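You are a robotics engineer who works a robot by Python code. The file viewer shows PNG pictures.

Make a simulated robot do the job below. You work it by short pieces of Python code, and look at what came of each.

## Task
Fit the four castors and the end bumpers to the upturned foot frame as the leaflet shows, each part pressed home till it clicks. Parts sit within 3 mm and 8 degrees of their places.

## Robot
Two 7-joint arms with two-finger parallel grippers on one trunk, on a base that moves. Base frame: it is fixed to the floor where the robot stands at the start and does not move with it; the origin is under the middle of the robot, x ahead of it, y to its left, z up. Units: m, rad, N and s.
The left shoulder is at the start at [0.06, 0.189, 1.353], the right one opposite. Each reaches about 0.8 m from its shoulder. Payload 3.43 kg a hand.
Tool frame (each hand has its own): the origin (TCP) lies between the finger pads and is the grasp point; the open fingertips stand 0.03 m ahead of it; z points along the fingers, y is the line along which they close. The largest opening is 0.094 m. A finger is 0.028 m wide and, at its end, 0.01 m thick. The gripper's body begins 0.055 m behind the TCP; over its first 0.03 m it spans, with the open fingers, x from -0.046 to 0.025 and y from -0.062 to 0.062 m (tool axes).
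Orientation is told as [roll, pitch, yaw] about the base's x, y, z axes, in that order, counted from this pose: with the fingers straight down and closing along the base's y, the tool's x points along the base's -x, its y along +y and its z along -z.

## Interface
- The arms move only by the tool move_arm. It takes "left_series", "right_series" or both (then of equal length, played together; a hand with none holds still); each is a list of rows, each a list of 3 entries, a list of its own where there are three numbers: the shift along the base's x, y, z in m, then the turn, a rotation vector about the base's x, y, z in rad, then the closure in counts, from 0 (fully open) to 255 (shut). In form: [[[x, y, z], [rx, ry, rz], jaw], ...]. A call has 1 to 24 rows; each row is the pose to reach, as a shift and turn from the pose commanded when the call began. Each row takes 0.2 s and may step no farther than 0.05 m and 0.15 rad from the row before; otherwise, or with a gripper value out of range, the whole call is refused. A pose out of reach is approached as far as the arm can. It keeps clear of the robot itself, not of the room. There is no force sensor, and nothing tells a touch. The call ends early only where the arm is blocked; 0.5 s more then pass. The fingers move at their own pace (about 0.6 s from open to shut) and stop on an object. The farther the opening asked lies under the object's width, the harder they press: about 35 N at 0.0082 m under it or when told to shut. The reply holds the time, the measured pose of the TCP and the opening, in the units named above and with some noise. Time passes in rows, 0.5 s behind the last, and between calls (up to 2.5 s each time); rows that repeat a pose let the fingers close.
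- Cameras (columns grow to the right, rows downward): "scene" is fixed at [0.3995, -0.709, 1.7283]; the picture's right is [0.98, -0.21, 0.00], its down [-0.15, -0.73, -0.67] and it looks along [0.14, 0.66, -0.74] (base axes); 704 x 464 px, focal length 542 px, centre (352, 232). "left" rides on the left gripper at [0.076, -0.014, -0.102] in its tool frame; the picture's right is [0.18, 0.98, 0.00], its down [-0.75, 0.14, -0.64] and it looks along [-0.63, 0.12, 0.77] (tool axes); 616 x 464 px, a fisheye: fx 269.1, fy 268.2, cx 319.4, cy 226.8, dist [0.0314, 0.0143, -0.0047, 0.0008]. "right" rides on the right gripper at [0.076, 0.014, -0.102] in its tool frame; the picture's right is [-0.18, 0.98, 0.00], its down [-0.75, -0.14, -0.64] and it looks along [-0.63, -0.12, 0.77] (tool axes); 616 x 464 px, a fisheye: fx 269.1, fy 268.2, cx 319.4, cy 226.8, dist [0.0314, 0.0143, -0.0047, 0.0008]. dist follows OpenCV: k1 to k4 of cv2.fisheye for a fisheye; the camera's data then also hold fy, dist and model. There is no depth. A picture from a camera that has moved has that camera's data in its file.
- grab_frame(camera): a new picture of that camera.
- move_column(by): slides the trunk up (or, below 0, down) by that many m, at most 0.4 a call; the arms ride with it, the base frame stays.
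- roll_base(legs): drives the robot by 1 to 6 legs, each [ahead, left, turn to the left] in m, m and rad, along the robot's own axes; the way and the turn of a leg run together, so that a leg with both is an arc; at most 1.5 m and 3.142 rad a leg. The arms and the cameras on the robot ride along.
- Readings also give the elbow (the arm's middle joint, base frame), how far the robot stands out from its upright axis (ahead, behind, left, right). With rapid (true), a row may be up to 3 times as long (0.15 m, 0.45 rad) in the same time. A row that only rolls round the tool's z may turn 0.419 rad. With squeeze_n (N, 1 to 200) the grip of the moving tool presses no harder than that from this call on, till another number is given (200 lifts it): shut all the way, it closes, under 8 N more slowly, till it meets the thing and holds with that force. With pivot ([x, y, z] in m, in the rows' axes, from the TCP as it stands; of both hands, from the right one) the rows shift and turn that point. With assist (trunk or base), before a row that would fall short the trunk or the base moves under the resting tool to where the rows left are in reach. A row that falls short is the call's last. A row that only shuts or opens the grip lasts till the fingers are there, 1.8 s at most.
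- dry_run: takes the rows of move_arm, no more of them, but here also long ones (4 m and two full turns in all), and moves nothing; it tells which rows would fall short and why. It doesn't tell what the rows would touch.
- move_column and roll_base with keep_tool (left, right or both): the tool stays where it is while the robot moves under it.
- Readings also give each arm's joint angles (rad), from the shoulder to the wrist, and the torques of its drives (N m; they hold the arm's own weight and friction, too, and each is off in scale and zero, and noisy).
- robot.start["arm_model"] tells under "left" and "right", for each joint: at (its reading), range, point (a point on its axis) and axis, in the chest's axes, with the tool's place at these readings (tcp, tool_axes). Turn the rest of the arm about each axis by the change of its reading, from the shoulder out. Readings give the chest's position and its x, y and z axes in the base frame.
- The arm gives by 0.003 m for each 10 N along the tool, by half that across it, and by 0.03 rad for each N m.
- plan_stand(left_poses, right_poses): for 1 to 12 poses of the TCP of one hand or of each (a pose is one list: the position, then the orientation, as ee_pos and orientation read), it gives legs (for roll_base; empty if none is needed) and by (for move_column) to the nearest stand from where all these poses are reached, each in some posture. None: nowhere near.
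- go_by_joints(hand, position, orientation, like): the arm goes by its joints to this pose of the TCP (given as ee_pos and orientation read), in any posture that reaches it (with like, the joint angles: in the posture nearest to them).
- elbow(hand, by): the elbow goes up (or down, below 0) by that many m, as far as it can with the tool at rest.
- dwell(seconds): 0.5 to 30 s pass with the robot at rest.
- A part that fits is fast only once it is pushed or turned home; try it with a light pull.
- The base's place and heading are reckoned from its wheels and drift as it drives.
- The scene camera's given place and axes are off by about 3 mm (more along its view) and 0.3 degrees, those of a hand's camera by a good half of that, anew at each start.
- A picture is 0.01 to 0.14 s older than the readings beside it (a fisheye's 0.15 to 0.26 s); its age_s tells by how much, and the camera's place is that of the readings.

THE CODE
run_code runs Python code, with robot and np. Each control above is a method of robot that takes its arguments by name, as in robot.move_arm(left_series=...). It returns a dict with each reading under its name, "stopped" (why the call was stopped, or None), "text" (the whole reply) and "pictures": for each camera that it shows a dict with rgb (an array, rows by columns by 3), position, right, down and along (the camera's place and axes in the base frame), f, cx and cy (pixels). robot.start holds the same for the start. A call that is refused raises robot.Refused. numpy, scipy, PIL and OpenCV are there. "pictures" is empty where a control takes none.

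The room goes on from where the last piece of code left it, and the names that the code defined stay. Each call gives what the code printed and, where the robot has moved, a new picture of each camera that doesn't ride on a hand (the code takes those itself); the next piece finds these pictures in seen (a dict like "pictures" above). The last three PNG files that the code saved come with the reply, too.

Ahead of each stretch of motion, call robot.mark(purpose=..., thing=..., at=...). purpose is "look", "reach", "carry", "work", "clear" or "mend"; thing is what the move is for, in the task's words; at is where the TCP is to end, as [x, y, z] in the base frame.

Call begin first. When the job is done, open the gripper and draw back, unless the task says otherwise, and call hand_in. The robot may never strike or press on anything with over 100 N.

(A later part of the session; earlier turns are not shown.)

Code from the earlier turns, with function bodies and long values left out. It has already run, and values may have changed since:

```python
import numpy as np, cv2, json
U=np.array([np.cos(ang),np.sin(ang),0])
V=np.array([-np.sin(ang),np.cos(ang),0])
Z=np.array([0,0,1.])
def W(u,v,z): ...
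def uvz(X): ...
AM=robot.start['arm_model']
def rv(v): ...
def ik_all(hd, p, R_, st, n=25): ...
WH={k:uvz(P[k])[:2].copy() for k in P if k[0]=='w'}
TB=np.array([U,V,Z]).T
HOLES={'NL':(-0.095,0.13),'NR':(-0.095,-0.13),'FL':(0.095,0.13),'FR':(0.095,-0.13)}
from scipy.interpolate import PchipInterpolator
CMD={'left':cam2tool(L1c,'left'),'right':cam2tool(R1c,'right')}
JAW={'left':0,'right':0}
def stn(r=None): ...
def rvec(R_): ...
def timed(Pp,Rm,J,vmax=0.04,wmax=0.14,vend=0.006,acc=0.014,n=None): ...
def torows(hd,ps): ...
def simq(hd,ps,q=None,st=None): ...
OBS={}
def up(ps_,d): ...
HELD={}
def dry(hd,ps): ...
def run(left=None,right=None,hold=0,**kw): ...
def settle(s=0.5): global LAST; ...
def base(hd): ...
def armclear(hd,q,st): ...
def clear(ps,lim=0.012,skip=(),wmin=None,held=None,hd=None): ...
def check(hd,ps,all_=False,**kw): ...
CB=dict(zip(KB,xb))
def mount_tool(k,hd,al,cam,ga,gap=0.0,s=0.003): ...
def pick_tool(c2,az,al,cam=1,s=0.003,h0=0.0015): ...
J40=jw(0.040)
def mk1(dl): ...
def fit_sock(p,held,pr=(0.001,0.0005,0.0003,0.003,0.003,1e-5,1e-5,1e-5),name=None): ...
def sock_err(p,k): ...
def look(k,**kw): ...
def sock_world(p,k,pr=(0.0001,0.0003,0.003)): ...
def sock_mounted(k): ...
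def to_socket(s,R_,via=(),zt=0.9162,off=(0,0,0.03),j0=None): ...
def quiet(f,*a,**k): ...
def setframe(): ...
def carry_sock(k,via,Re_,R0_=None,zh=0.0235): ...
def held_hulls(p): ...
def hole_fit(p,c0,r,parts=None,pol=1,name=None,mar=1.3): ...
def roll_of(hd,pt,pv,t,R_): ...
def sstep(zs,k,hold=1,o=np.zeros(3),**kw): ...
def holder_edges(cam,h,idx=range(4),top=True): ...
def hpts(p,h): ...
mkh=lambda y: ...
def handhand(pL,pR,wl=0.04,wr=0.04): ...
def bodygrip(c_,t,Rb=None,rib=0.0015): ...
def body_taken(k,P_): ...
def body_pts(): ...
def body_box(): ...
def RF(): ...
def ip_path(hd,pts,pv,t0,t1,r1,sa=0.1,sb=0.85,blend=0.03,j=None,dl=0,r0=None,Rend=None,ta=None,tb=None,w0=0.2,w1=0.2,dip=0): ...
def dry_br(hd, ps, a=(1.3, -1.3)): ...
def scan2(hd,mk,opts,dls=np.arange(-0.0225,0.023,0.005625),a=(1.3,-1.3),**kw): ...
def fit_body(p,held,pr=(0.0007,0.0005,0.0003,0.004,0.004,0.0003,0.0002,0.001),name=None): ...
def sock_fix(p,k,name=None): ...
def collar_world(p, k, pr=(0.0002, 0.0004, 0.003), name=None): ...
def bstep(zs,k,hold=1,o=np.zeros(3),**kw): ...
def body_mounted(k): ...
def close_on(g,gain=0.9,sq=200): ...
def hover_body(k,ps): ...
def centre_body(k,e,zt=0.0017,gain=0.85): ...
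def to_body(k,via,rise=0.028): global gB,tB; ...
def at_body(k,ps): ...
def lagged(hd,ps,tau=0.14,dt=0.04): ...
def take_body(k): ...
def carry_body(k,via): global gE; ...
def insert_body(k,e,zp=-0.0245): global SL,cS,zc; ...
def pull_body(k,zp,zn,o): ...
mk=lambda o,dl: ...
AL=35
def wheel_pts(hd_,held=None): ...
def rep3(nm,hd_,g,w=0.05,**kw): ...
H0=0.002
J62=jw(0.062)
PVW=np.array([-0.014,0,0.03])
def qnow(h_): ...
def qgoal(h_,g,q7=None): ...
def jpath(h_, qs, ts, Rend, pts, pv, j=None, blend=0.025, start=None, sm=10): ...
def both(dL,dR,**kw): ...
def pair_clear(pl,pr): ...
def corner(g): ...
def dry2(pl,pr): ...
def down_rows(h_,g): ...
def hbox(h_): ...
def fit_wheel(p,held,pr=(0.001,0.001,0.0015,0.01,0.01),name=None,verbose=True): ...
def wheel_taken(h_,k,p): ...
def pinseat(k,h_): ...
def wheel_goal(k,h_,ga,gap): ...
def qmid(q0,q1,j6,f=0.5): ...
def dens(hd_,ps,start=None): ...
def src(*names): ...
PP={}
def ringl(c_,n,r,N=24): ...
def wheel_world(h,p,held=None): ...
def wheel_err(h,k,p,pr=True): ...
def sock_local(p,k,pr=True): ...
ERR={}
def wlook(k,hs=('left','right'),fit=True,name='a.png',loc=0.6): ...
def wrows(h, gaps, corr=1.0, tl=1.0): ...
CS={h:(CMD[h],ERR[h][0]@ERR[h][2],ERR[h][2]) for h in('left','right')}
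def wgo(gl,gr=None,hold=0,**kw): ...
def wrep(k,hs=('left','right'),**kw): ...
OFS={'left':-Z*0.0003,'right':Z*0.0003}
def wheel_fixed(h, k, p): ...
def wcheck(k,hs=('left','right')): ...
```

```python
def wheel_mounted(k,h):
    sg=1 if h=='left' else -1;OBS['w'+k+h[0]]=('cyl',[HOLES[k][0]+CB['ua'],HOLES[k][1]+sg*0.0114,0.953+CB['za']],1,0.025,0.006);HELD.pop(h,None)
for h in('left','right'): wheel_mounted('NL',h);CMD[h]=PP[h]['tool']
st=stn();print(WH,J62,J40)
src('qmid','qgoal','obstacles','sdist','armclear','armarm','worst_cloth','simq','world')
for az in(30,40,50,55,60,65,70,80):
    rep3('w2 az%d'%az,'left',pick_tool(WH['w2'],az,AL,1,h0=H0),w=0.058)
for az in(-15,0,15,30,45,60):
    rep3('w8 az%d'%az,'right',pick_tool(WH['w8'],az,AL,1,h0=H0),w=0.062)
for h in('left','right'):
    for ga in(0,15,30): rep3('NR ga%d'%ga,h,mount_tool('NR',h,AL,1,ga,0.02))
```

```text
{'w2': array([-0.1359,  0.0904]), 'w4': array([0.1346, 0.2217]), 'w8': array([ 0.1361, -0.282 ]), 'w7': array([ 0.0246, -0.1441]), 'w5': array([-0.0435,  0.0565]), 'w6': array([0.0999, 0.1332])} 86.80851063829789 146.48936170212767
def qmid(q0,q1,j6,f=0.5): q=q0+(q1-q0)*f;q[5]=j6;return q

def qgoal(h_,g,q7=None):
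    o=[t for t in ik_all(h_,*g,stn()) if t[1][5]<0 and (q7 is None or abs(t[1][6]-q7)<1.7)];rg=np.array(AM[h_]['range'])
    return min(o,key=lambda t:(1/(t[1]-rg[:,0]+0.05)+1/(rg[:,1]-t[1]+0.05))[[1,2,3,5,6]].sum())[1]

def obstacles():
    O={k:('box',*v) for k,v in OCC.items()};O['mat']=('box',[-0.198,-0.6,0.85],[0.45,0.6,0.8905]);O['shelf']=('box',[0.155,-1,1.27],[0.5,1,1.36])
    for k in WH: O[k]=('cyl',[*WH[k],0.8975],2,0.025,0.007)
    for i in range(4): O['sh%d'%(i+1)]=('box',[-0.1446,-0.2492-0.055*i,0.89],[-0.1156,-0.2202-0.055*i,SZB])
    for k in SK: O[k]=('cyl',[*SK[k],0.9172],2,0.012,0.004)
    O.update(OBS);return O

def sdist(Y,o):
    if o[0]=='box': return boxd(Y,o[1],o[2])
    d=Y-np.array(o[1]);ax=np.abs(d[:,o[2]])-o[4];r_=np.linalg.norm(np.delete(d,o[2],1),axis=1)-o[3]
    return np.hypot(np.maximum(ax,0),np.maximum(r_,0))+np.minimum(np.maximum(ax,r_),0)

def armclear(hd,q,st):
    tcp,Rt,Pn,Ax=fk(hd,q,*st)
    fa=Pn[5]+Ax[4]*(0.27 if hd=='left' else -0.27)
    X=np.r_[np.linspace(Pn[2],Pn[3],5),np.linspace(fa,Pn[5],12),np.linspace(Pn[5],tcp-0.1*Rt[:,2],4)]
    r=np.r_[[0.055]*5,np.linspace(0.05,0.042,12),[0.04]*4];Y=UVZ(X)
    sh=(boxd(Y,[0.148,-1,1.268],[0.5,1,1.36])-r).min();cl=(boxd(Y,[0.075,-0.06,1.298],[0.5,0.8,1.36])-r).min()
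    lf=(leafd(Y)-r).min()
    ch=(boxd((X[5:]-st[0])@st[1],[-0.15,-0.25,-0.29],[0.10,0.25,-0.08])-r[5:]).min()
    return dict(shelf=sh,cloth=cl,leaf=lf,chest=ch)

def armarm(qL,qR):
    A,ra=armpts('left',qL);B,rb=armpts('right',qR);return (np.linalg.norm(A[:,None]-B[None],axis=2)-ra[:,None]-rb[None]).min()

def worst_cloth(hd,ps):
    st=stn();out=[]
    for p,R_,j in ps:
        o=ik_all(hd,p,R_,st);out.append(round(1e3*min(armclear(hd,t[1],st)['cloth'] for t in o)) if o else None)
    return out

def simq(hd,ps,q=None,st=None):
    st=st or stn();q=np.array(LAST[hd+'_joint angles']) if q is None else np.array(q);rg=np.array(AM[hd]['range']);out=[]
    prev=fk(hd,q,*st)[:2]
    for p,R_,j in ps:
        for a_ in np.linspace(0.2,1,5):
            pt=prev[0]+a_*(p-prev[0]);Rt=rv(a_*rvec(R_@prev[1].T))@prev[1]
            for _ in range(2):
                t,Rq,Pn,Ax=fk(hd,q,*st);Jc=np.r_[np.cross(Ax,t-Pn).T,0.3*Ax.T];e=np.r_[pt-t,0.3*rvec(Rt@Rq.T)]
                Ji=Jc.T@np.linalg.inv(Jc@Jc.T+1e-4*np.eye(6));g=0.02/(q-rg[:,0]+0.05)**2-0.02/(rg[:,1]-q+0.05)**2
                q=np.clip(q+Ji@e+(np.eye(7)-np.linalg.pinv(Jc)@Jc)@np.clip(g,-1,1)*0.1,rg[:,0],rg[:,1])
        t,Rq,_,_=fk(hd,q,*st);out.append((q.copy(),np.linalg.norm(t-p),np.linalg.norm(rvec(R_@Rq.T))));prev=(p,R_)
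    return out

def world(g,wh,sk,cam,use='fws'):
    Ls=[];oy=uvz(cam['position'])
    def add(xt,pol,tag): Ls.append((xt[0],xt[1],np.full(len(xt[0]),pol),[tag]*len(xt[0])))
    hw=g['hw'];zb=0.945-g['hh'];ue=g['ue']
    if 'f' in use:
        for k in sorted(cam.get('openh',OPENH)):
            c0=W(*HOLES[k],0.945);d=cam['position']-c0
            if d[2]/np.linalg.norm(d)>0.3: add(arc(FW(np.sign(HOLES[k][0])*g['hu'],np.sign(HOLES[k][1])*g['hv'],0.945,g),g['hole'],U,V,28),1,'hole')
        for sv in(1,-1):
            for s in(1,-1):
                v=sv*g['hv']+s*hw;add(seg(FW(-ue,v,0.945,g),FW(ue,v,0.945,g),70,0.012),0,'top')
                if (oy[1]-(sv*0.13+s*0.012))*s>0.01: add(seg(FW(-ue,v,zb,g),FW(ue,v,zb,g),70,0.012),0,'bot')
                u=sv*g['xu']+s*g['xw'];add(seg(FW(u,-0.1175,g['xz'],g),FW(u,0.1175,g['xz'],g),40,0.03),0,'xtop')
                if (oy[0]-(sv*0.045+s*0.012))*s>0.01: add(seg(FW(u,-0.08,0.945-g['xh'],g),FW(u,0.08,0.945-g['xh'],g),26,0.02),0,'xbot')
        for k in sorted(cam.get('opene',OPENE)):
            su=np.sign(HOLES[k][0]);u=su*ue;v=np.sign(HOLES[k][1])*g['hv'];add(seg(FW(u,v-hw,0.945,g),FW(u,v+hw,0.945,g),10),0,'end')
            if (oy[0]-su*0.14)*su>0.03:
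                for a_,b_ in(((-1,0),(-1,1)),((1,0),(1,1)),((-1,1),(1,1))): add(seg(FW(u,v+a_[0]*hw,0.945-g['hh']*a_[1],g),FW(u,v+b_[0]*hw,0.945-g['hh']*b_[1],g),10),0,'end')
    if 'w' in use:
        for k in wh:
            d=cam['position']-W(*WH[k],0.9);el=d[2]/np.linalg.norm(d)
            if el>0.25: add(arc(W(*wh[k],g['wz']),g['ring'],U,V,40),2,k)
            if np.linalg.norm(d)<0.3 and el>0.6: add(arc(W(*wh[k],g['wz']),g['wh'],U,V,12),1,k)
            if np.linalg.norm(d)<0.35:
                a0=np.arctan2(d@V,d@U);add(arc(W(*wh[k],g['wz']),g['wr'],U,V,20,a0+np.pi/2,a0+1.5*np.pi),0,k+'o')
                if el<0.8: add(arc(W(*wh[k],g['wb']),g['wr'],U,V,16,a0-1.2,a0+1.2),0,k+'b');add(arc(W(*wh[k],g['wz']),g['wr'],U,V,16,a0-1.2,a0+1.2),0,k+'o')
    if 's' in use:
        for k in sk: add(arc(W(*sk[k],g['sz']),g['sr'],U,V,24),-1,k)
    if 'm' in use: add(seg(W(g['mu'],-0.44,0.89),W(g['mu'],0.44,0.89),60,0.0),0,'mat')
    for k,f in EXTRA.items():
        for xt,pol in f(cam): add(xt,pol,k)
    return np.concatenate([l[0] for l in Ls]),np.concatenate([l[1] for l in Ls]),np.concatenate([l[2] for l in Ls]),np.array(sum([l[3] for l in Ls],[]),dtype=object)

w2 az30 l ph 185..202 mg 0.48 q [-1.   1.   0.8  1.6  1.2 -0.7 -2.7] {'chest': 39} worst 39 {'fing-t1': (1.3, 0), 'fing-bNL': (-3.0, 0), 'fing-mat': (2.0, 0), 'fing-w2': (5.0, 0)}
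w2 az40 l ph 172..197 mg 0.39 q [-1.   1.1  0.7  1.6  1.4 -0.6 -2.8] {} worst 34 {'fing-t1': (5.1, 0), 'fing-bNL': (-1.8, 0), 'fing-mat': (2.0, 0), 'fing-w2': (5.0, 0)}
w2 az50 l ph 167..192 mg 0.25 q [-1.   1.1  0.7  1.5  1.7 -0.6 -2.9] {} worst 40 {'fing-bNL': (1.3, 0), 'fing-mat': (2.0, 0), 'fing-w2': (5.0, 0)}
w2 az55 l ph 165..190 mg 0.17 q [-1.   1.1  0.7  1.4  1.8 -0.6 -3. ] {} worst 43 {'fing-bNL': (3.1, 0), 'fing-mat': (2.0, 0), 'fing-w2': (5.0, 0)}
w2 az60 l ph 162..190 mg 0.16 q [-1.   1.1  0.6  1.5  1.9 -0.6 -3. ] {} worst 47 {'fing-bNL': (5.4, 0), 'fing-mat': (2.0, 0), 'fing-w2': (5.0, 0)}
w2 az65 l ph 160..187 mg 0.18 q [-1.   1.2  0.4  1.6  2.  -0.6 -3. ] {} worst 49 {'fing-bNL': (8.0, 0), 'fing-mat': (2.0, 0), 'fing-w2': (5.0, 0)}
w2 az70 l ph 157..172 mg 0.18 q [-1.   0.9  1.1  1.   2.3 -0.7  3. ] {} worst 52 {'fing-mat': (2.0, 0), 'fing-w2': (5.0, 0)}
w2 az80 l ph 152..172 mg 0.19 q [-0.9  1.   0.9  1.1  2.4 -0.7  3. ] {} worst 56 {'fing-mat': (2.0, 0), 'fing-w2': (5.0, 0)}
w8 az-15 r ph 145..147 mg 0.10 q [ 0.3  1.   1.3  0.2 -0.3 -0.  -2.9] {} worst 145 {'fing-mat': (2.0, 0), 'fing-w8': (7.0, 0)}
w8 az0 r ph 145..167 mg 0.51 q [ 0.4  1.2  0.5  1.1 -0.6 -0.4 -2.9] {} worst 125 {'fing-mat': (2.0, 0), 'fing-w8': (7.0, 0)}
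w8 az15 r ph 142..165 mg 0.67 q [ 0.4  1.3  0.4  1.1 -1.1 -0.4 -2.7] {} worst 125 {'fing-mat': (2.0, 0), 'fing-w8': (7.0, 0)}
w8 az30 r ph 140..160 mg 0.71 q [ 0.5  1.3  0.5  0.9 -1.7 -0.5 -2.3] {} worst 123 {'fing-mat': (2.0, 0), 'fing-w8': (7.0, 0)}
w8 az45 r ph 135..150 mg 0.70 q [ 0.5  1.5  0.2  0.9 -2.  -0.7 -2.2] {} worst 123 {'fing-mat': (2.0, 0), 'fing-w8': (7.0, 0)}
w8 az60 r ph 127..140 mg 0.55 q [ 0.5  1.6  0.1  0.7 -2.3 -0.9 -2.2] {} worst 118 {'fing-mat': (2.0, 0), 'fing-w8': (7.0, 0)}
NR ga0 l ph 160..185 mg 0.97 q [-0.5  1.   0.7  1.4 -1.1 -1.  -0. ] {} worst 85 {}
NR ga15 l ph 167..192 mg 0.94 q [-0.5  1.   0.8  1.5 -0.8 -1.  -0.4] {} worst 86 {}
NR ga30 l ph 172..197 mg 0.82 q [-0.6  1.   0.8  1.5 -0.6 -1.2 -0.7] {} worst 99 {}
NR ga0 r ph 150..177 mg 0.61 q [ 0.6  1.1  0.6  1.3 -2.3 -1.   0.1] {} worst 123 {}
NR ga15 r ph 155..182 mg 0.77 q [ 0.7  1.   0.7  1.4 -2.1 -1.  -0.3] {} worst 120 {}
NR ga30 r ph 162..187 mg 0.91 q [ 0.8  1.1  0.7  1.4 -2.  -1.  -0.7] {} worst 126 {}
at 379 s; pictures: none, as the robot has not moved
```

```python
print(np.round(AM['left']['range'],2).tolist());print('now',np.round(qnow('left'),2),np.round(qnow('right'),2))
for az in(50,60,70,80,90,105):
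    rep3('w2 az%d'%az,'right',pick_tool(WH['w2'],az,AL,1,h0=H0),w=0.062)
for az in(-75,-60,-45,-30,-15):
    rep3('w4 az%d'%az,'left',pick_tool(WH['w4'],az,AL,1,h0=H0),w=0.062)
for c2 in((-0.11,0.01),(-0.105,0.03)):
  for az in(-45,-30,-15,0,15):
    for h in('left','right'): rep3('w5%s az%d'%(c2,az),h,pick_tool(c2,az,AL,1,h0=H0),w=0.062,skip=('w2','w5'))
for h in('left','right'):
    for c2 in((-0.054,0.02),(-0.11,0.01)): rep3('drag%s'%(c2,),h,pick_tool(c2,0,18,1,s=0.008,h0=H0),w=0.062,skip=('w2','w5'))
```

```text
[[-2.25, 2.25], [-0.31, 2.71], [-0.45, 1.66], [0.03, 2.57], [-2.86, 2.86], [-2.01, 0.96], [-3.0, 3.0]]
now [ 0.39  1.42 -0.05  2.07 -1.58 -0.96 -0.67] [-0.21  0.79  1.13  1.31 -1.14 -1.03 -0.41]
w2 az50 r NONE
w2 az60 r ph 195..210 mg 0.10 q [-0.6  1.   0.8  1.7 -0.3 -1.   2.9] {} worst 85 {'fing-bNL': (7.0, 0), 'fing-mat': (2.0, 0), 'fing-w2': (7.0, 0)}
w2 az70 r ph 190..207 mg 0.21 q [-0.5  1.   0.8  1.6 -0.5 -0.9  2.9] {} worst 97 {'fing-mat': (2.0, 0), 'fing-w2': (7.0, 0)}
w2 az80 r ph 187..205 mg 0.30 q [-0.5  1.   0.8  1.6 -0.7 -0.8  2.8] {} worst 81 {'fing-mat': (2.0, 0), 'fing-w2': (7.0, 0)}
w2 az90 r ph 175..200 mg 0.31 q [-0.4  1.1  0.7  1.6 -0.9 -0.8  2.8] {} worst 77 {'fing-mat': (2.0, 0), 'fing-w2': (7.0, 0)}
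w2 az105 r ph 167..192 mg 0.22 q [-0.4  1.1  0.7  1.5 -1.3 -0.6  2.9] {} worst 74 {'fing-t1': (4.1, 0), 'fing-mat': (2.0, 0), 'fing-w2': (7.0, 0)}
w4 az-75 l ph 132..150 mg 0.66 q [ 0.2  1.5  0.3  0.8 -2.2 -0.8 -2.3] {'cloth': 37} worst 29 {'fing-mat': (2.0, 0), 'fing-w4': (7.0, 0)}
w4 az-60 l ph 137..157 mg 0.70 q [ 0.2  1.4  0.4  0.9 -1.9 -0.6 -2.4] {'cloth': 41} worst 33 {'fing-mat': (2.0, 0), 'fing-w4': (7.0, 0)}
w4 az-45 l ph 142..165 mg 0.67 q [ 0.2  1.3  0.4  1.1 -1.4 -0.5 -2.6] {'cloth': 42} worst 33 {'fing-mat': (2.0, 0), 'fing-w4': (7.0, 0)}
w4 az-30 l ph 145..170 mg 0.54 q [ 0.1  1.3  0.4  1.2 -0.9 -0.5 -2.8] {'cloth': 45} worst 37 {'fing-mat': (2.0, 0), 'fing-w4': (7.0, 0)}
w4 az-15 l ph 147..167 mg 0.40 q [ 0.   1.1  0.7  1.1 -0.4 -0.4 -3. ] {} worst 58 {'fing-mat': (2.0, 0), 'fing-w4': (7.0, 0)}
w5(-0.11, 0.01) az-45 l NONE
w5(-0.11, 0.01) az-45 r ph 167..192 mg 0.25 q [-1.   1.1  0.6  1.5  1.5 -0.6 -2.9] {} worst 55 {'fing-mat': (2.0, 0)}
w5(-0.11, 0.01) az-30 l ph 205..207 mg 0.02 q [-0.8  1.3  0.4  1.9  0.2 -1.  -3. ] {} worst 65 {'fing-mat': (2.0, 0)}
w5(-0.11, 0.01) az-30 r ph 175..200 mg 0.41 q [-1.   1.   0.8  1.6  1.2 -0.7 -2.8] {} worst 51 {'fing-mat': (2.0, 0)}
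w5(-0.11, 0.01) az-15 l ph 190..205 mg 0.19 q [-1.   1.1  0.7  1.6  0.5 -0.9 -2.9] {} worst 53 {'fing-mat': (2.0, 0)}
w5(-0.11, 0.01) az-15 r ph 187..207 mg 0.41 q [-0.9  1.1  0.7  1.7  0.8 -0.8 -2.7] {} worst 53 {'fing-mat': (2.0, 0)}
w5(-0.11, 0.01) az0 l ph 172..197 mg 0.23 q [-1.   1.1  0.7  1.6  0.8 -0.7 -2.9] {'chest': 48} worst 30 {'fing-mat': (2.0, 0)}
w5(-0.11, 0.01) az0 r ph 187..212 mg 0.34 q [-0.8  1.1  0.8  1.7  0.6 -1.  -2.7] {'chest': 48} worst 48 {'fing-mat': (2.0, 0)}
w5(-0.11, 0.01) az15 l ph 165..192 mg 0.20 q [-1.1  1.1  0.6  1.5  1.2 -0.7 -2.9] {} worst 23 {'fing-mat': (2.0, 0)}
w5(-0.11, 0.01) az15 r ph 195..217 mg 0.14 q [-0.7  1.   0.9  1.7  0.3 -1.1 -2.9] {} worst 52 {'fing-mat': (2.0, 0)}
w5(-0.105, 0.03) az-45 l NONE
w5(-0.105, 0.03) az-45 r ph 162..187 mg 0.20 q [-1.   1.2  0.5  1.5  1.6 -0.6 -3. ] {} worst 51 {'fing-x-1': (8.6, 0), 'fing-mat': (2.0, 0), 'body-wNLr': (8.2, 0)}
w5(-0.105, 0.03) az-30 l NONE
w5(-0.105, 0.03) az-30 r ph 170..195 mg 0.29 q [-1.   1.1  0.7  1.6  1.3 -0.6 -2.8] {} worst 46 {'fing-mat': (2.0, 0)}
w5(-0.105, 0.03) az-15 l ph 190..207 mg 0.18 q [-0.9  1.1  0.7  1.7  0.4 -0.9 -2.9] {} worst 58 {'fing-mat': (2.0, 0)}
w5(-0.105, 0.03) az-15 r ph 187..202 mg 0.38 q [-1.   1.   0.8  1.6  0.9 -0.7 -2.8] {} worst 58 {'fing-mat': (2.0, 0)}
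w5(-0.105, 0.03) az0 l ph 187..202 mg 0.29 q [-1.   1.1  0.7  1.6  0.7 -0.8 -2.8] {} worst 53 {'fing-mat': (2.0, 0)}
w5(-0.105, 0.03) az0 r ph 187..207 mg 0.31 q [-0.9  1.   0.8  1.6  0.6 -0.9 -2.8] {} worst 53 {'fing-mat': (2.0, 0)}
w5(-0.105, 0.03) az15 l ph 170..195 mg 0.25 q [-1.   1.1  0.6  1.6  1.1 -0.7 -2.9] {} worst 35 {'fing-mat': (2.0, 0)}
w5(-0.105, 0.03) az15 r ph 192..212 mg 0.15 q [-0.8  1.1  0.8  1.7  0.3 -1.  -2.9] {} worst 57 {'fing-mat': (2.0, 0)}
drag(-0.054, 0.02) l ph 157..185 mg 0.43 q [-0.7  0.9  0.9  1.3  0.9 -0.3  2.9] {} worst 102 {'fing-x-1': (-10.3, 0), 'fing-mat': (2.0, 0)}
drag(-0.11, 0.01) l ph 165..190 mg 0.28 q [-0.9  1.   0.7  1.6  0.7 -0.4 -3. ] {} worst 74 {'fing-mat': (2.0, 0)}
drag(-0.054, 0.02) r ph 167..192 mg 0.19 q [-0.6  1.   0.6  1.7  0.4 -0.4 -3. ] {} worst 100 {'fing-x-1': (-10.3, 0), 'fing-mat': (2.0, 0)}
drag(-0.11, 0.01) r ph 185..202 mg 0.25 q [-0.7  0.9  0.8  1.7  0.4 -0.5 -2.8] {} worst 107 {'fing-mat': (2.0, 0)}
at 379 s; pictures: none, as the robot has not moved
```

```python
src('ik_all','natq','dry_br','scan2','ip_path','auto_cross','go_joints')
for az in(55,60,70,80,90):
    g=pick_tool(WH['w2'],az,AL,1,h0=H0);o=[t for t in ik_all('left',*g,st) if t[1][5]>0]
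    print(az,[(t[2],round(t[0],2),np.round(t[1],2).tolist(),round(armclear('left',t[1],st)['chest']*1e3)) for t in o[::max(1,len(o)//4)]])
```

```text
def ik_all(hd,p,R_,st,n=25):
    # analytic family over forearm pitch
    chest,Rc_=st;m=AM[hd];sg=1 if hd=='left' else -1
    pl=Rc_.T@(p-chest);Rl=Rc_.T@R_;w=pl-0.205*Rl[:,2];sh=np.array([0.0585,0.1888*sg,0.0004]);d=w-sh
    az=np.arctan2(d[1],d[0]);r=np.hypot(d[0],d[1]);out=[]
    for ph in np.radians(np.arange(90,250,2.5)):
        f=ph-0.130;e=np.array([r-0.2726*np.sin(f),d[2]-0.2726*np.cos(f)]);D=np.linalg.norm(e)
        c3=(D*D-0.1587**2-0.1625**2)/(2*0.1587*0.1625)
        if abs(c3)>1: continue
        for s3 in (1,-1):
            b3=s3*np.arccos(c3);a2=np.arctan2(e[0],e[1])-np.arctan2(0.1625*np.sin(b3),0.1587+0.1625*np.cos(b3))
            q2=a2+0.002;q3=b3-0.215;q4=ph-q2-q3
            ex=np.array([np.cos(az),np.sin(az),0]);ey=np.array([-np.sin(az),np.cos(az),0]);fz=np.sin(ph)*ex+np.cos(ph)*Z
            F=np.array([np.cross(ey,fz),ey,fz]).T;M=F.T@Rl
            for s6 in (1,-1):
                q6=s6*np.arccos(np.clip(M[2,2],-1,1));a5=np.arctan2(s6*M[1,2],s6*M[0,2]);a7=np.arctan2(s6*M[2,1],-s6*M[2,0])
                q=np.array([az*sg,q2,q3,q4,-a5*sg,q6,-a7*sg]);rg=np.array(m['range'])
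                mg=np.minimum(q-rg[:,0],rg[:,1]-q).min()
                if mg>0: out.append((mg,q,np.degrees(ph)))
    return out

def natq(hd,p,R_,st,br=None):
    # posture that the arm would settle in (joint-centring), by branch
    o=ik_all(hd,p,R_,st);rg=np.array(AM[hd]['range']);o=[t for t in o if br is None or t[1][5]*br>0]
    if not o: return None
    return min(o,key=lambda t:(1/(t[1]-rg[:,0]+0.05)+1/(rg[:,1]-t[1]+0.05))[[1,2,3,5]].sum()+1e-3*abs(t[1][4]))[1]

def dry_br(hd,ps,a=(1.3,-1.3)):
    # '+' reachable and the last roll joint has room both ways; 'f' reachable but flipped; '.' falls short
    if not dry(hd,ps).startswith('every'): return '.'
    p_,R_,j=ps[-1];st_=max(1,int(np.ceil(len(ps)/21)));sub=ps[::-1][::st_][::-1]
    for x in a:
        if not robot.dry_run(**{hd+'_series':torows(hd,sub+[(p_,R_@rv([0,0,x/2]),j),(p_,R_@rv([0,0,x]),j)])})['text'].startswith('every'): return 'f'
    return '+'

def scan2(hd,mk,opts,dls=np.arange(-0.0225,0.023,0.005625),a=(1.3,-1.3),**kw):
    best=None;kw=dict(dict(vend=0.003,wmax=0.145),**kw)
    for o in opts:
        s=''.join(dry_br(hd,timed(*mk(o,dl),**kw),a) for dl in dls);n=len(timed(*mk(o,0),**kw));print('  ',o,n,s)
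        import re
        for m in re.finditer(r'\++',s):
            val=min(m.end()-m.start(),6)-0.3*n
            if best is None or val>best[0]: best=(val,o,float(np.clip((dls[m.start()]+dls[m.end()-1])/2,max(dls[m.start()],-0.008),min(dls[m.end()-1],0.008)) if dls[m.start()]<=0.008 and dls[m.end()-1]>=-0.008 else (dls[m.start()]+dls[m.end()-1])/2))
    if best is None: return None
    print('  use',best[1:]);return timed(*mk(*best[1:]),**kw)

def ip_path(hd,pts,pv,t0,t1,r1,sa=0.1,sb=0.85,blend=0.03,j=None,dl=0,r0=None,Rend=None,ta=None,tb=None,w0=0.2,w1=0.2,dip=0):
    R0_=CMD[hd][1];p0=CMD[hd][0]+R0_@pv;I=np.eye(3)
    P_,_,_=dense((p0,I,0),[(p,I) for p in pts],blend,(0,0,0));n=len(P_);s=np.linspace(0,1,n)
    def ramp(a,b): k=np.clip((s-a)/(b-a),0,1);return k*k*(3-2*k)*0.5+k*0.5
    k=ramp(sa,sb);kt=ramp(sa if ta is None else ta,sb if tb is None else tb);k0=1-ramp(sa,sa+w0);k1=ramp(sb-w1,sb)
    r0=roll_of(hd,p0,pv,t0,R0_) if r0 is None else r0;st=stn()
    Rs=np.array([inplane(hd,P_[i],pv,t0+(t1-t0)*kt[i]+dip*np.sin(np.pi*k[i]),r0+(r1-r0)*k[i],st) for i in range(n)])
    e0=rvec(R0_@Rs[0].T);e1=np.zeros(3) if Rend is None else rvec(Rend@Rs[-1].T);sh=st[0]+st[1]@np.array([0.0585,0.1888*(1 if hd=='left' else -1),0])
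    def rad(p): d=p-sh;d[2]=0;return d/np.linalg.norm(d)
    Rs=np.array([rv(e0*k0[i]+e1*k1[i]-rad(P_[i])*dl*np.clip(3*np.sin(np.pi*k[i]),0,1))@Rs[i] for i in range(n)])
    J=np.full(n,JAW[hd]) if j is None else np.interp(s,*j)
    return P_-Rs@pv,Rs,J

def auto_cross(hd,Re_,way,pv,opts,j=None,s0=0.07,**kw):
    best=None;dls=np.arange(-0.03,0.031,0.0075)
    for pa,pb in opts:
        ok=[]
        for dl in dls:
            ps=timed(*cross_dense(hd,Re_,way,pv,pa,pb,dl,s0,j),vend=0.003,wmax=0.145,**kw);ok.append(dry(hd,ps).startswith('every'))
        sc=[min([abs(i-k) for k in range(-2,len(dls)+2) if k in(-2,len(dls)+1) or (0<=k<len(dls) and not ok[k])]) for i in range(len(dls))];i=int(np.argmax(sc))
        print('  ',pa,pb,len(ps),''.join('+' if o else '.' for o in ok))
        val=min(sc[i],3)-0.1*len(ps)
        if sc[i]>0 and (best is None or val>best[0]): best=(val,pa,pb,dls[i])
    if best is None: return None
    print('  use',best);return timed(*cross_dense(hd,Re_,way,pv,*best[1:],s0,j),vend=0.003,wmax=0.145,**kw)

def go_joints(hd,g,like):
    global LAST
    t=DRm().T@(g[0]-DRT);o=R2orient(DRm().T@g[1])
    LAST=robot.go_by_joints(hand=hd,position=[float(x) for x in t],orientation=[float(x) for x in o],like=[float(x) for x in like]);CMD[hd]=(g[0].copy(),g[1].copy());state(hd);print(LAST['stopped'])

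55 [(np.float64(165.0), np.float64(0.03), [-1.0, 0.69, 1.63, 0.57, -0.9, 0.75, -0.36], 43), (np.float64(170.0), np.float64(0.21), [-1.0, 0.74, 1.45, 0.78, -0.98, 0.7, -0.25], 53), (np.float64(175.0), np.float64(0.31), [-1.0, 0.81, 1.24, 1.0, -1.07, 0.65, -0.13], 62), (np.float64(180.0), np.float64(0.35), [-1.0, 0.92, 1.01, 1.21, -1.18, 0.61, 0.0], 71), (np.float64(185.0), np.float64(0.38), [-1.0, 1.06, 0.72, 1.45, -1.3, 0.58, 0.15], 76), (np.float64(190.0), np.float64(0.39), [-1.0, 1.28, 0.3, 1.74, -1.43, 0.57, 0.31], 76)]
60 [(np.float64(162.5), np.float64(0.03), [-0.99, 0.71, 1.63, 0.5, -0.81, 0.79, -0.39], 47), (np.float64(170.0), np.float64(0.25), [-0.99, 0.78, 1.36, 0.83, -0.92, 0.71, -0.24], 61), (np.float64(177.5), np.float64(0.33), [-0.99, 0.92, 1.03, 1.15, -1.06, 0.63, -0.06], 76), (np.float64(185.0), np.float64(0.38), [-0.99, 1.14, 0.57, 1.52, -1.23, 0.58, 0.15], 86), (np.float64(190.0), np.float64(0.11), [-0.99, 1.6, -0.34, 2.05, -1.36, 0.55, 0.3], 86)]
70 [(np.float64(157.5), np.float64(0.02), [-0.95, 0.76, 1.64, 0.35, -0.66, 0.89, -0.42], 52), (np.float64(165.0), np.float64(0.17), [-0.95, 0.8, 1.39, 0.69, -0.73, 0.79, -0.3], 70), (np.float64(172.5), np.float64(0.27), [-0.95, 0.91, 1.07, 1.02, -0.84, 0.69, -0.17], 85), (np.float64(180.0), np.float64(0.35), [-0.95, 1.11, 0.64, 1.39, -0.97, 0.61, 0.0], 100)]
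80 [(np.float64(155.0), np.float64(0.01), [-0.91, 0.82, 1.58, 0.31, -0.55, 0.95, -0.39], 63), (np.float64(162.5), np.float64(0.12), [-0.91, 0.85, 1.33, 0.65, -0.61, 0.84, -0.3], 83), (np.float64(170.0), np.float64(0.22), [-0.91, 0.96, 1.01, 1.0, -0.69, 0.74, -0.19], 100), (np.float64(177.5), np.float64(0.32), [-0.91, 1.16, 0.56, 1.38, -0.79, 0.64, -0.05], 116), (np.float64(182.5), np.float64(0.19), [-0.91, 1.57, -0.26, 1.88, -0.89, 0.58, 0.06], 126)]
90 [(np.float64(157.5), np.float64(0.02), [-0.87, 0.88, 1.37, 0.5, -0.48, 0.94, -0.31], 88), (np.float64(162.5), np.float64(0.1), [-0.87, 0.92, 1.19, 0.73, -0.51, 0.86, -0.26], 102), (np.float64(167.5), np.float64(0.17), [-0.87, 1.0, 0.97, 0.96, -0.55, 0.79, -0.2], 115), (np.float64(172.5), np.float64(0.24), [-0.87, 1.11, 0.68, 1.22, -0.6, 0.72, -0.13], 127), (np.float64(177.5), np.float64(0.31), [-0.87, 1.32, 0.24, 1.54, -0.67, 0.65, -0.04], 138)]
at 379 s; pictures: none, as the robot has not moved
```

```python
GP={'left':pick_tool(WH['w2'],72,AL,1,h0=H0),'right':pick_tool(WH['w8'],45,AL,1,h0=H0)}
HV={h:up(GP[h],Z*0.014) for h in GP}
def qbr(h,g,br):
    o=[t for t in ik_all(h,*g,stn()) if t[1][5]*br>0];rg=np.array(AM[h]['range'])
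    return min(o,key=lambda t:(1/(t[1]-rg[:,0]+0.05)+1/(rg[:,1]-t[1]+0.05))[[1,2,3,5,6]].sum())[1]
qL0,qR0=qnow('left'),qnow('right');qL1=qbr('left',HV['left'],1);qR1=qgoal('right',HV['right'])
print(np.round(qL1,2),np.round(qR1,2));print([np.round(uvz(corner(CMD[h])),3) for h in CMD],[np.round(uvz(corner(HV[h])),3) for h in HV])
def opening(h,f=0.04): return ([0,0.001,f,1],[JAW[h],J62,J62,J62])
cR=corner(CMD['right']);eR=corner(HV['right'])
dR=jpath('right',[qR0,qmid(qR0,qR1,-0.7),qR1],[0.1,0.5,0.92],HV['right'][1],[(0.035,cR),(0.11,cR-V*0.012+Z*0.012),(0.25,W(-0.06,0.04,1.05)),(0.55,W(0.05,-0.14,1.06)),(0.82,eR+Z*0.06-U*0.01+V*0.02),(1,eR)],PVW,j=opening('right'))
prr=timed(*dR,vend=0.003,wmax=0.143,acc=0.011);print(len(prr));check('right',prr,wmin=0.055)
print(clear(lagged('right',prr)[3:],hd='right',wmin=0.06))
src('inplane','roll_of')
```

```text
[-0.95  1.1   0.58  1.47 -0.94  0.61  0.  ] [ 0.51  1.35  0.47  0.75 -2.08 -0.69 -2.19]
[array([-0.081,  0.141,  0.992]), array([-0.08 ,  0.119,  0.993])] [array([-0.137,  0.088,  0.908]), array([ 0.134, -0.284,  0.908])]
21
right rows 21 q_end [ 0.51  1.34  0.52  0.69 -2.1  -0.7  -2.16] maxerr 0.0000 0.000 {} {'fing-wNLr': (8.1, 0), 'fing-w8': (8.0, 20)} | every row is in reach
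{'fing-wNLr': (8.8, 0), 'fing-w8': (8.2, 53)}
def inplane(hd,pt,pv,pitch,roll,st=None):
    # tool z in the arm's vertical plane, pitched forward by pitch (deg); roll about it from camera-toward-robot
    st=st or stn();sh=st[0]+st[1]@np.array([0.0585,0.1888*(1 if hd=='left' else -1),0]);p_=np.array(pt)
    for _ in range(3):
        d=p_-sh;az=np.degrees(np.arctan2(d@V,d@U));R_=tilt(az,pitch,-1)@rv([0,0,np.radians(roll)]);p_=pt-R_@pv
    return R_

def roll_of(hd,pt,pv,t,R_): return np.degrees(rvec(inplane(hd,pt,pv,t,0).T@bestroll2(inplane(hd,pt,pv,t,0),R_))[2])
at 379 s; pictures: scene
```

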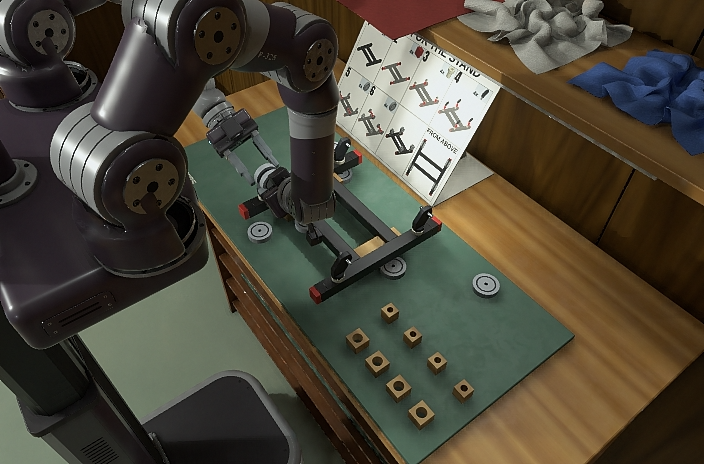

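```python
def wristR(h,pt,pv,ph,q5,q6,q7,st):
    chest,Rc_=st;sg=1 if h=='left' else -1;sh=np.array([0.0585,0.1888*sg,0.0004]);M=rv([0,0,-q5*sg])@rv([0,q6,0])@rv([0,0,-q7*sg]);w=Rc_.T@(pt-chest)
    for _ in range(6):
        d=w-sh;az=np.arctan2(d[1],d[0]);ex=np.array([np.cos(az),np.sin(az),0]);ey=np.array([-np.sin(az),np.cos(az),0]);fz=np.sin(ph)*ex+np.cos(ph)*Z
        R_=Rc_@np.array([np.cross(ey,fz),ey,fz]).T@M;w=0.3*w+0.7*Rc_.T@(pt-R_@pv-0.205*R_[:,2]-chest)
    return R_
def wq(q): return np.array([q[1]+q[2]+q[3],q[4],q[5],q[6]])
def wpath(h,ws,ts,Rend,pts,pv,j=None,start=None,sm=8,n=160):
    p0,R0_=start or CMD[h];s=np.linspace(0,1,n);st=stn();ws=np.array(ws);Q=np.stack([np.interp(s,ts,ws[:,i]) for i in range(4)],1);B=Q.copy()
    for i in range(n): k=min(sm,i,n-1-i);B[i]=Q[i-k:i+k+1].mean(0)
    f=PchipInterpolator([0]+[w[0] for w in pts],np.array([p0+R0_@pv]+[w[1] for w in pts]));P_=f(s)
    Pe=f(np.clip(s,ts[0],ts[-1]));Rs=np.array([wristR(h,Pe[i],pv,*B[i],st) for i in range(n)]);e0=rvec(R0_@Rs[0].T);e1=rvec(Rend@Rs[-1].T)
    k0=1-np.clip((s-ts[0])/(ts[1]-ts[0]),0,1);k1=np.clip((s-ts[-2])/(ts[-1]-ts[-2]),0,1)
    Rs=np.array([rv(e0*k0[i]+e1*k1[i])@Rs[i] for i in range(n)]);J=np.full(n,JAW[h]) if j is None else np.interp(s,*j)
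    return P_-Rs@pv,Rs,J
def crossw(q0,q1,q5c,dph=0,f=None,half=0.2,ta=0.1,tb=0.92,daz=0):
    a,b=wq(q0),wq(q1);f=f or abs(a[2])/(abs(a[2])+abs(b[2]));ws=[a];ts=[ta];sgn=np.sign(b[2]);df=half/(abs(a[2])+abs(b[2]))
    for ff,q6 in((f-df,-sgn*half),(f+df,sgn*half)):
        m=a+(b-a)*ff;ws.append([m[0]+dph,q5c,q6,m[1]+m[3]-q5c]);ts.append(ta+(tb-ta)*ff)
    return ws+[b],ts+[tb]
cL=corner(CMD['left']);eL=corner(HV['left'])
ptsL=[(0.035,cL),(0.13,cL+V*0.012+Z*0.012),(0.36,W(-0.11,0.15,1.05)),(0.6,W(-0.145,0.105,1.035)),(0.82,eL+Z*0.055-U*0.003-V*0.004),(1,eL)]
def mkL(q5c,dph): return wpath('left',*crossw(qL0,qL1,q5c,dph),HV['left'][1],ptsL,PVW,j=opening('left'))
for q5c in(-1.2,-0.8,-0.4,0):
    print(q5c,len(timed(*mkL(q5c,0),vend=0.003,wmax=0.143,acc=0.011)),''.join(dry_br('left',timed(*mkL(q5c,d),vend=0.003,wmax=0.143,acc=0.011)) for d in np.arange(-0.3,0.31,0.05)))
```

```text
-1.2 16 .............
-0.8 16 .............
-0.4 17 .............
0 19 .............
at 379 s; pictures: scene
```

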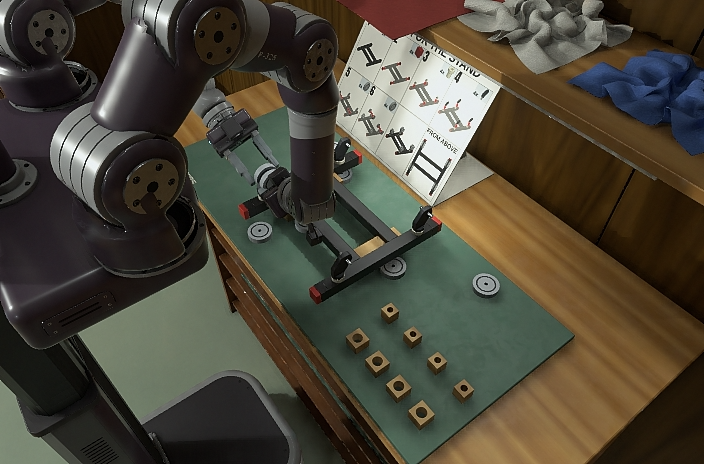

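```python
for q5c in(-1.2,0):
    ps=timed(*mkL(q5c,0),vend=0.003,wmax=0.143,acc=0.011);print(dry('left',ps))
    for i,(p,o) in enumerate(zip(ps,simq('left',ps))):
        al=ik_all('left',*p[:2],st);phs=[t[2] for t in al]
        print(i+1,np.round(uvz(corner(p)),3),np.round(p[1][:,2]@TB,2),np.round(o[0],2),round(o[1],4),(min(phs),max(phs)) if phs else None,round(armclear('left',o[0],st)['chest']*1e3))
```

```text
left hand would fall short: row 9, 10, 11, 12, 13, 14, 15, 16 (row 9: the arm can't take that pose from this posture; short by 0.004 m and 0.035 rad; the last pose is in reach with the trunk moved by -0.05 m; with assist the robot looks for a place from which the rows are in reach)
1 [-0.08   0.149  0.998] [ 0.15 -0.81 -0.56] [ 0.4   1.35  0.01  2.04 -1.6  -0.93 -0.63] 0.0 (np.float64(170.0), np.float64(195.0)) 180
2 [-0.083  0.154  1.008] [ 0.13 -0.76 -0.63] [ 0.38  1.23  0.07  2.09 -1.57 -0.86 -0.61] 0.0 (np.float64(167.5), np.float64(195.0)) 179
3 [-0.09   0.154  1.023] [ 0.09 -0.68 -0.73] [ 0.31  1.08  0.12  2.16 -1.52 -0.74 -0.55] 0.0 (np.float64(167.5), np.float64(192.5)) 179
4 [-0.099  0.154  1.039] [ 0.03 -0.58 -0.81] [ 0.23  0.93  0.16  2.23 -1.5  -0.61 -0.46] 0.0 (np.float64(162.5), np.float64(190.0)) 180
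5 [-0.108  0.151  1.049] [-0.02 -0.48 -0.88] [ 0.13  0.81  0.19  2.26 -1.52 -0.49 -0.34] 0.0 (np.float64(160.0), np.float64(187.5)) 184
6 [-0.115  0.145  1.049] [-0.07 -0.36 -0.93] [ 0.01  0.75  0.2   2.27 -1.56 -0.37 -0.19] 0.0 (np.float64(157.5), np.float64(185.0)) 182
7 [-0.125  0.134  1.047] [-0.1  -0.24 -0.96] [-0.13  0.73  0.2   2.27 -1.63 -0.26 -0.03] 0.0 (np.float64(155.0), np.float64(185.0)) 178
8 [-0.135  0.12   1.043] [-0.12 -0.12 -0.98] [-0.28  0.78  0.1   2.31 -1.8  -0.16  0.23] 0.0001 (np.float64(155.0), np.float64(182.5)) 172
9 [-0.143  0.108  1.038] [-0.12  0.   -0.99] [-0.43  0.93 -0.16  2.43 -2.37 -0.07  0.88] 0.0009 (np.float64(155.0), np.float64(182.5)) 163
10 [-0.146  0.1    1.028] [-0.07  0.13 -0.99] [-0.56  0.98 -0.18  2.36 -2.86 -0.14  2.37] 0.0211 (np.float64(155.0), np.float64(182.5)) 156
11 [-0.144  0.092  1.006] [ 0.    0.24 -0.97] [-0.7   1.06 -0.17  2.21 -2.86 -0.28  2.66] 0.0569 (np.float64(157.5), np.float64(182.5)) 147
12 [-0.141  0.085  0.978] [ 0.08  0.35 -0.93] [-0.82  1.17 -0.15  2.03 -2.86 -0.43  2.79] 0.091 (np.float64(157.5), np.float64(185.0)) 133
13 [-0.14   0.083  0.954] [ 0.14  0.45 -0.88] [-0.91  1.28 -0.14  1.87 -2.86 -0.59  2.87] 0.1191 (np.float64(160.0), np.float64(185.0)) 116
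14 [-0.139  0.084  0.935] [ 0.17  0.52 -0.84] [-0.96  1.36 -0.13  1.73 -2.86 -0.71  2.91] 0.1363 (np.float64(157.5), np.float64(182.5)) 104
15 [-0.138  0.086  0.916] [ 0.18  0.55 -0.82] [-0.97  1.42 -0.11  1.66 -2.86 -0.74  2.93] 0.1416 (np.float64(157.5), np.float64(182.5)) 104
16 [-0.137  0.088  0.908] [ 0.18  0.55 -0.82] [-0.96  1.44 -0.11  1.63 -2.86 -0.73  2.93] 0.1419 (np.float64(157.5), np.float64(185.0)) 106
left hand would fall short: row 15, 16, 17, 18, 19 (row 15: the arm would meet the other arm; short by 0.006 m and 0.052 rad; the last pose is in reach with the trunk moved by -0.05 m; with assist the robot looks for a place from which the rows are in reach)
1 [-0.08   0.148  0.997] [ 0.17 -0.81 -0.57] [ 0.4   1.35  0.02  2.06 -1.56 -0.94 -0.68] 0.0 (np.float64(170.0), np.float64(195.0)) 174
2 [-0.081  0.153  1.004] [ 0.21 -0.75 -0.62] [ 0.39  1.24  0.11  2.11 -1.44 -0.9  -0.79] 0.0 (np.float64(172.5), np.float64(197.5)) 163
3 [-0.085  0.154  1.012] [ 0.24 -0.66 -0.71] [ 0.34  1.1   0.2   2.18 -1.24 -0.84 -0.94] 0.0 (np.float64(172.5), np.float64(200.0)) 149
4 [-0.09   0.154  1.023] [ 0.24 -0.57 -0.79] [ 0.26  0.95  0.29  2.24 -1.05 -0.78 -1.06] 0.0 (np.float64(172.5), np.float64(200.0)) 141
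5 [-0.096  0.154  1.035] [ 0.23 -0.46 -0.85] [ 0.16  0.8   0.37  2.28 -0.88 -0.7  -1.14] 0.0 (np.float64(170.0), np.float64(200.0)) 138
6 [-0.103  0.153  1.045] [ 0.21 -0.36 -0.91] [ 0.05  0.65  0.44  2.3  -0.73 -0.58 -1.2 ] 0.0 (np.float64(167.5), np.float64(197.5)) 137
7 [-0.11  0.15  1.05] [ 0.18 -0.25 -0.95] [-0.08  0.54  0.5   2.28 -0.59 -0.44 -1.25] 0.0 (np.float64(165.0), np.float64(195.0)) 139
8 [-0.117  0.143  1.049] [ 0.13 -0.15 -0.98] [-0.21  0.47  0.55  2.23 -0.41 -0.29 -1.33] 0.0 (np.float64(162.5), np.float64(190.0)) 142
9 [-0.129  0.129  1.046] [ 0.06 -0.05 -1.  ] [-0.36  0.43  0.61  2.13 -0.2  -0.1  -1.44] 0.0 (np.float64(160.0), np.float64(187.5)) 148
10 [-0.142  0.11   1.039] [-0.05  0.02 -1.  ] [-0.47  0.69  0.24  2.25 -0.2   0.01 -1.31] 0.0003 (np.float64(155.0), np.float64(182.5)) 157
11 [-0.146  0.101  1.029] [-0.15  0.08 -0.99] [-0.5   0.81  0.14  2.2   0.    0.17 -1.39] 0.0 (np.float64(152.5), np.float64(180.0)) 165
12 [-0.144  0.092  1.007] [-0.23  0.15 -0.96] [-0.54  0.91  0.15  2.03 -0.03  0.33 -1.25] 0.0 (np.float64(152.5), np.float64(177.5)) 176
13 [-0.141  0.086  0.982] [-0.24  0.27 -0.93] [-0.62  1.01  0.17  1.88 -0.19  0.46 -1.  ] 0.0 (np.float64(150.0), np.float64(175.0)) 181
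14 [-0.14   0.084  0.965] [-0.18  0.39 -0.9 ] [-0.71  1.07  0.2   1.78 -0.36  0.53 -0.76] 0.0 (np.float64(150.0), np.float64(175.0)) 174
15 [-0.139  0.083  0.953] [-0.08  0.47 -0.88] [-0.79  1.09  0.24  1.73 -0.54  0.57 -0.51] 0.0 (np.float64(150.0), np.float64(177.5)) 158
16 [-0.139  0.084  0.942] [ 0.03  0.53 -0.85] [-0.87  1.11  0.31  1.69 -0.72  0.59 -0.27] 0.0 (np.float64(152.5), np.float64(180.0)) 134
17 [-0.139  0.084  0.931] [ 0.13  0.54 -0.83] [-0.93  1.12  0.37  1.65 -0.88  0.6  -0.07] 0.0 (np.float64(155.0), np.float64(182.5)) 115
18 [-0.138  0.086  0.916] [ 0.18  0.55 -0.82] [-0.95  1.15  0.41  1.6  -0.96  0.6   0.04] 0.0 (np.float64(157.5), np.float64(182.5)) 107
19 [-0.137  0.088  0.908] [ 0.18  0.55 -0.82] [-0.95  1.18  0.42  1.58 -0.97  0.6   0.04] 0.0 (np.float64(157.5), np.float64(185.0)) 107
at 379 s; pictures: scene
```

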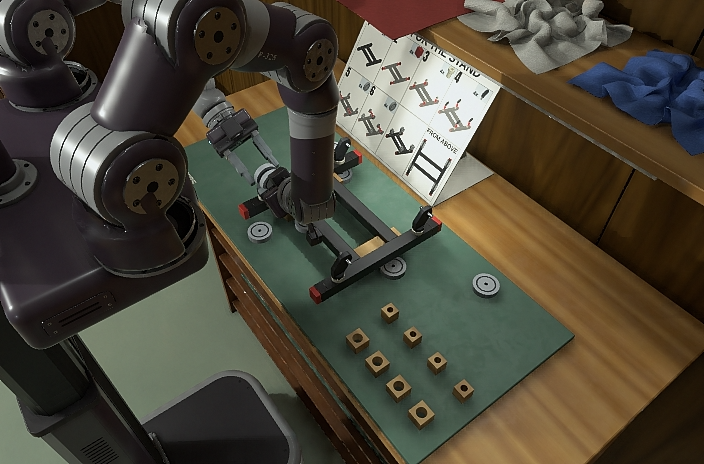

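```python
def dry_br2(h,ps,other,a=(1.3,-1.3)):
    o='right' if h=='left' else 'left'
    def d(x,y): return robot.dry_run(**{h+'_series':torows(h,x),o+'_series':torows(o,y)})['text']
    st_=max(1,int(np.ceil(len(ps)/22)));sub=ps[::-1][::st_][::-1];so=other[::-1][::st_][::-1]
    t=d(sub,so)
    if not t.startswith('every'): dry_br2.why=t;return '.'
    p_,R_,j=ps[-1]
    for x in a:
        t=d(sub+[(p_,R_@rv([0,0,x/2]),j),(p_,R_@rv([0,0,x]),j)],so+[so[-1]]*2)
        if not t.startswith('every'): dry_br2.why=t;return 'f'
    return '+'
for q5c in(-1.2,-0.8,-0.4,0):
    s=''
    for d in np.arange(-0.6,0.06,0.05):
        a,b=both(mkL(q5c,d),dR);s+=dry_br2('left',a,b,a=(0.8,-0.8))
    print(q5c,len(a),s,dry_br2.why[:150])
```

```text
-1.2 21 ......++++++.. left hand would fall short: row 13, 14, 15, 16, 17, 18, 19, 20, 21 (row 13: joint 5 at its end (1 is at the shoulder); short by 0.011 m and 0.122 rad;
-0.8 21 ......++++++.. left hand would fall short: row 12, 13, 14, 15, 16, 17, 18, 19, 20, 21 (row 12: joint 5 at its end (1 is at the shoulder); short by 0.003 m and 0.035 
-0.4 21 ......++++++.. left hand would fall short: row 11, 12, 13, 14, 15, 16, 17 (row 11: the arm can't take that pose from this posture; short by 0.005 m and 0.035 rad; th
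0 21 ........++++++ left hand would fall short: row 14, 15, 16, 17, 18, 19, 20, 21 (row 14: the arm can't take that pose from this posture; short by 0.015 m and 0.105 rad
at 379 s; pictures: scene
```

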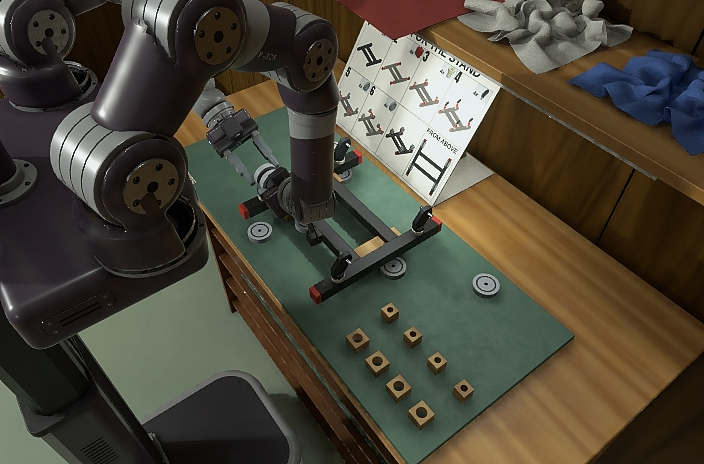

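```python
def fin2(dL,dR,open_first=True,**kw):
    a,b=both(dL,dR,**kw)
    if open_first: a=[(*CMD['left'],a[0][2])]+a;b=[(*CMD['right'],b[0][2])]+b
    return a,b
def chk2(a,b,heldL=None,heldR=None,wmin=0.06,lim=0.012,skipL=(),skipR=()):
    st=stn()
    for h,ps,hl,sk in(('left',a,heldL,skipL),('right',b,heldR,skipR)):
        o=simq(h,ps);cl={}
        for q,e,er in o:
            for k,v in armclear(h,q,st).items(): cl[k]=min(cl.get(k,1),round(float(v),3))
        print(h,len(ps),np.round(o[-1][0],2),'err %.4f'%max(k[1] for k in o),{k:v for k,v in cl.items() if v<0.07},clear(ps,hd=h,held=hl,wmin=wmin,lim=lim,skip=sk),'\n   lag',clear(lagged(h,ps),hd=h,held=hl,wmin=wmin,lim=lim,skip=sk))
    pair_clear(a,b);print(dry2(a,b)[:300])
pl,pr=fin2(mkL(-1.1,-0.17),dR);chk2(pl,pr)
print(dry_br2('left',pl,pr,a=(0.8,-0.8)))
for i,p in enumerate(pl): print(i,np.round(uvz(corner(p)),3),np.round(p[1][:,2]@TB,2),round(p[2]),np.round(uvz(corner(pr[i])),3))
```

```text
left 22 [-0.95  0.92  0.95  1.16 -0.83  0.68 -0.14] err 0.0000 {'cloth': 0.068} {'fing-mNLp': (7.6, 0), 'fing-wNLl': (4.9, 0), 'fing-wNLr': (11.8, 14), 'fing-bNL': (10.1, 21), 'fing-w2': (8.0, 21)} 
   lag {'fing-mNLp': (7.0, 0), 'fing-wNLl': (3.9, 0), 'fing-wNLr': (10.9, 38), 'fing-bNL': (10.1, 59), 'fing-w2': (8.1, 59)}
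right 22 [ 0.51  1.34  0.52  0.69 -2.1  -0.7  -2.16] err 0.0000 {} {'fing-mNLp': (7.0, 0), 'fing-wNLr': (6.1, 0), 'fing-w8': (8.0, 21)} 
   lag {'fing-mNLp': (6.5, 0), 'fing-wNLr': (5.1, 0), 'fing-w8': (8.2, 59)}
arm-arm 0.022 at 0, hand-hand 0.022
every row is in reach
+
0 [-0.081  0.141  0.992] [ 0.15 -0.82 -0.55] 87 [-0.08   0.119  0.993]
1 [-0.08   0.146  0.995] [ 0.15 -0.82 -0.55] 87 [-0.08   0.112  1.   ]
2 [-0.08   0.153  1.002] [ 0.15 -0.79 -0.59] 87 [-0.079  0.099  1.013]
3 [-0.083  0.154  1.009] [ 0.15 -0.74 -0.65] 87 [-0.073  0.078  1.03 ]
4 [-0.088  0.154  1.02 ] [ 0.14 -0.67 -0.73] 87 [-0.065  0.053  1.046]
5 [-0.095  0.154  1.033] [ 0.12 -0.6  -0.79] 87 [-0.055  0.029  1.051]
6 [-0.102  0.153  1.044] [ 0.11 -0.52 -0.85] 87 [-0.042  0.003  1.054]
7 [-0.109  0.151  1.05 ] [ 0.09 -0.44 -0.89] 87 [-0.026 -0.024  1.056]
8 [-0.115  0.146  1.049] [ 0.08 -0.35 -0.93] 87 [-0.008 -0.052  1.058]
9 [-0.124  0.136  1.047] [ 0.07 -0.27 -0.96] 87 [ 0.011 -0.079  1.059]
10 [-0.133  0.124  1.044] [ 0.05 -0.19 -0.98] 87 [ 0.029 -0.106  1.06 ]
11 [-0.141  0.113  1.04 ] [ 0.04 -0.11 -0.99] 87 [ 0.046 -0.133  1.06 ]
12 [-0.145  0.104  1.034] [ 0.05 -0.02 -1.  ] 87 [ 0.061 -0.159  1.057]
13 [-0.146  0.097  1.021] [ 0.08  0.08 -0.99] 87 [ 0.078 -0.186  1.045]
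14 [-0.143  0.09   1.001] [ 0.11  0.17 -0.98] 87 [ 0.093 -0.212  1.027]
15 [-0.141  0.085  0.981] [ 0.13  0.27 -0.96] 87 [ 0.107 -0.235  1.006]
16 [-0.14   0.084  0.964] [ 0.14  0.36 -0.92] 87 [ 0.118 -0.254  0.984]
17 [-0.139  0.083  0.95 ] [ 0.16  0.44 -0.88] 87 [ 0.125 -0.265  0.966]
18 [-0.139  0.084  0.938] [ 0.17  0.5  -0.85] 87 [ 0.128 -0.273  0.95 ]
19 [-0.138  0.085  0.923] [ 0.18  0.54 -0.82] 87 [ 0.132 -0.279  0.934]
20 [-0.137  0.087  0.913] [ 0.18  0.55 -0.82] 87 [ 0.134 -0.284  0.916]
21 [-0.137  0.088  0.908] [ 0.18  0.55 -0.82] 87 [ 0.134 -0.284  0.908]
at 379 s; pictures: scene
```

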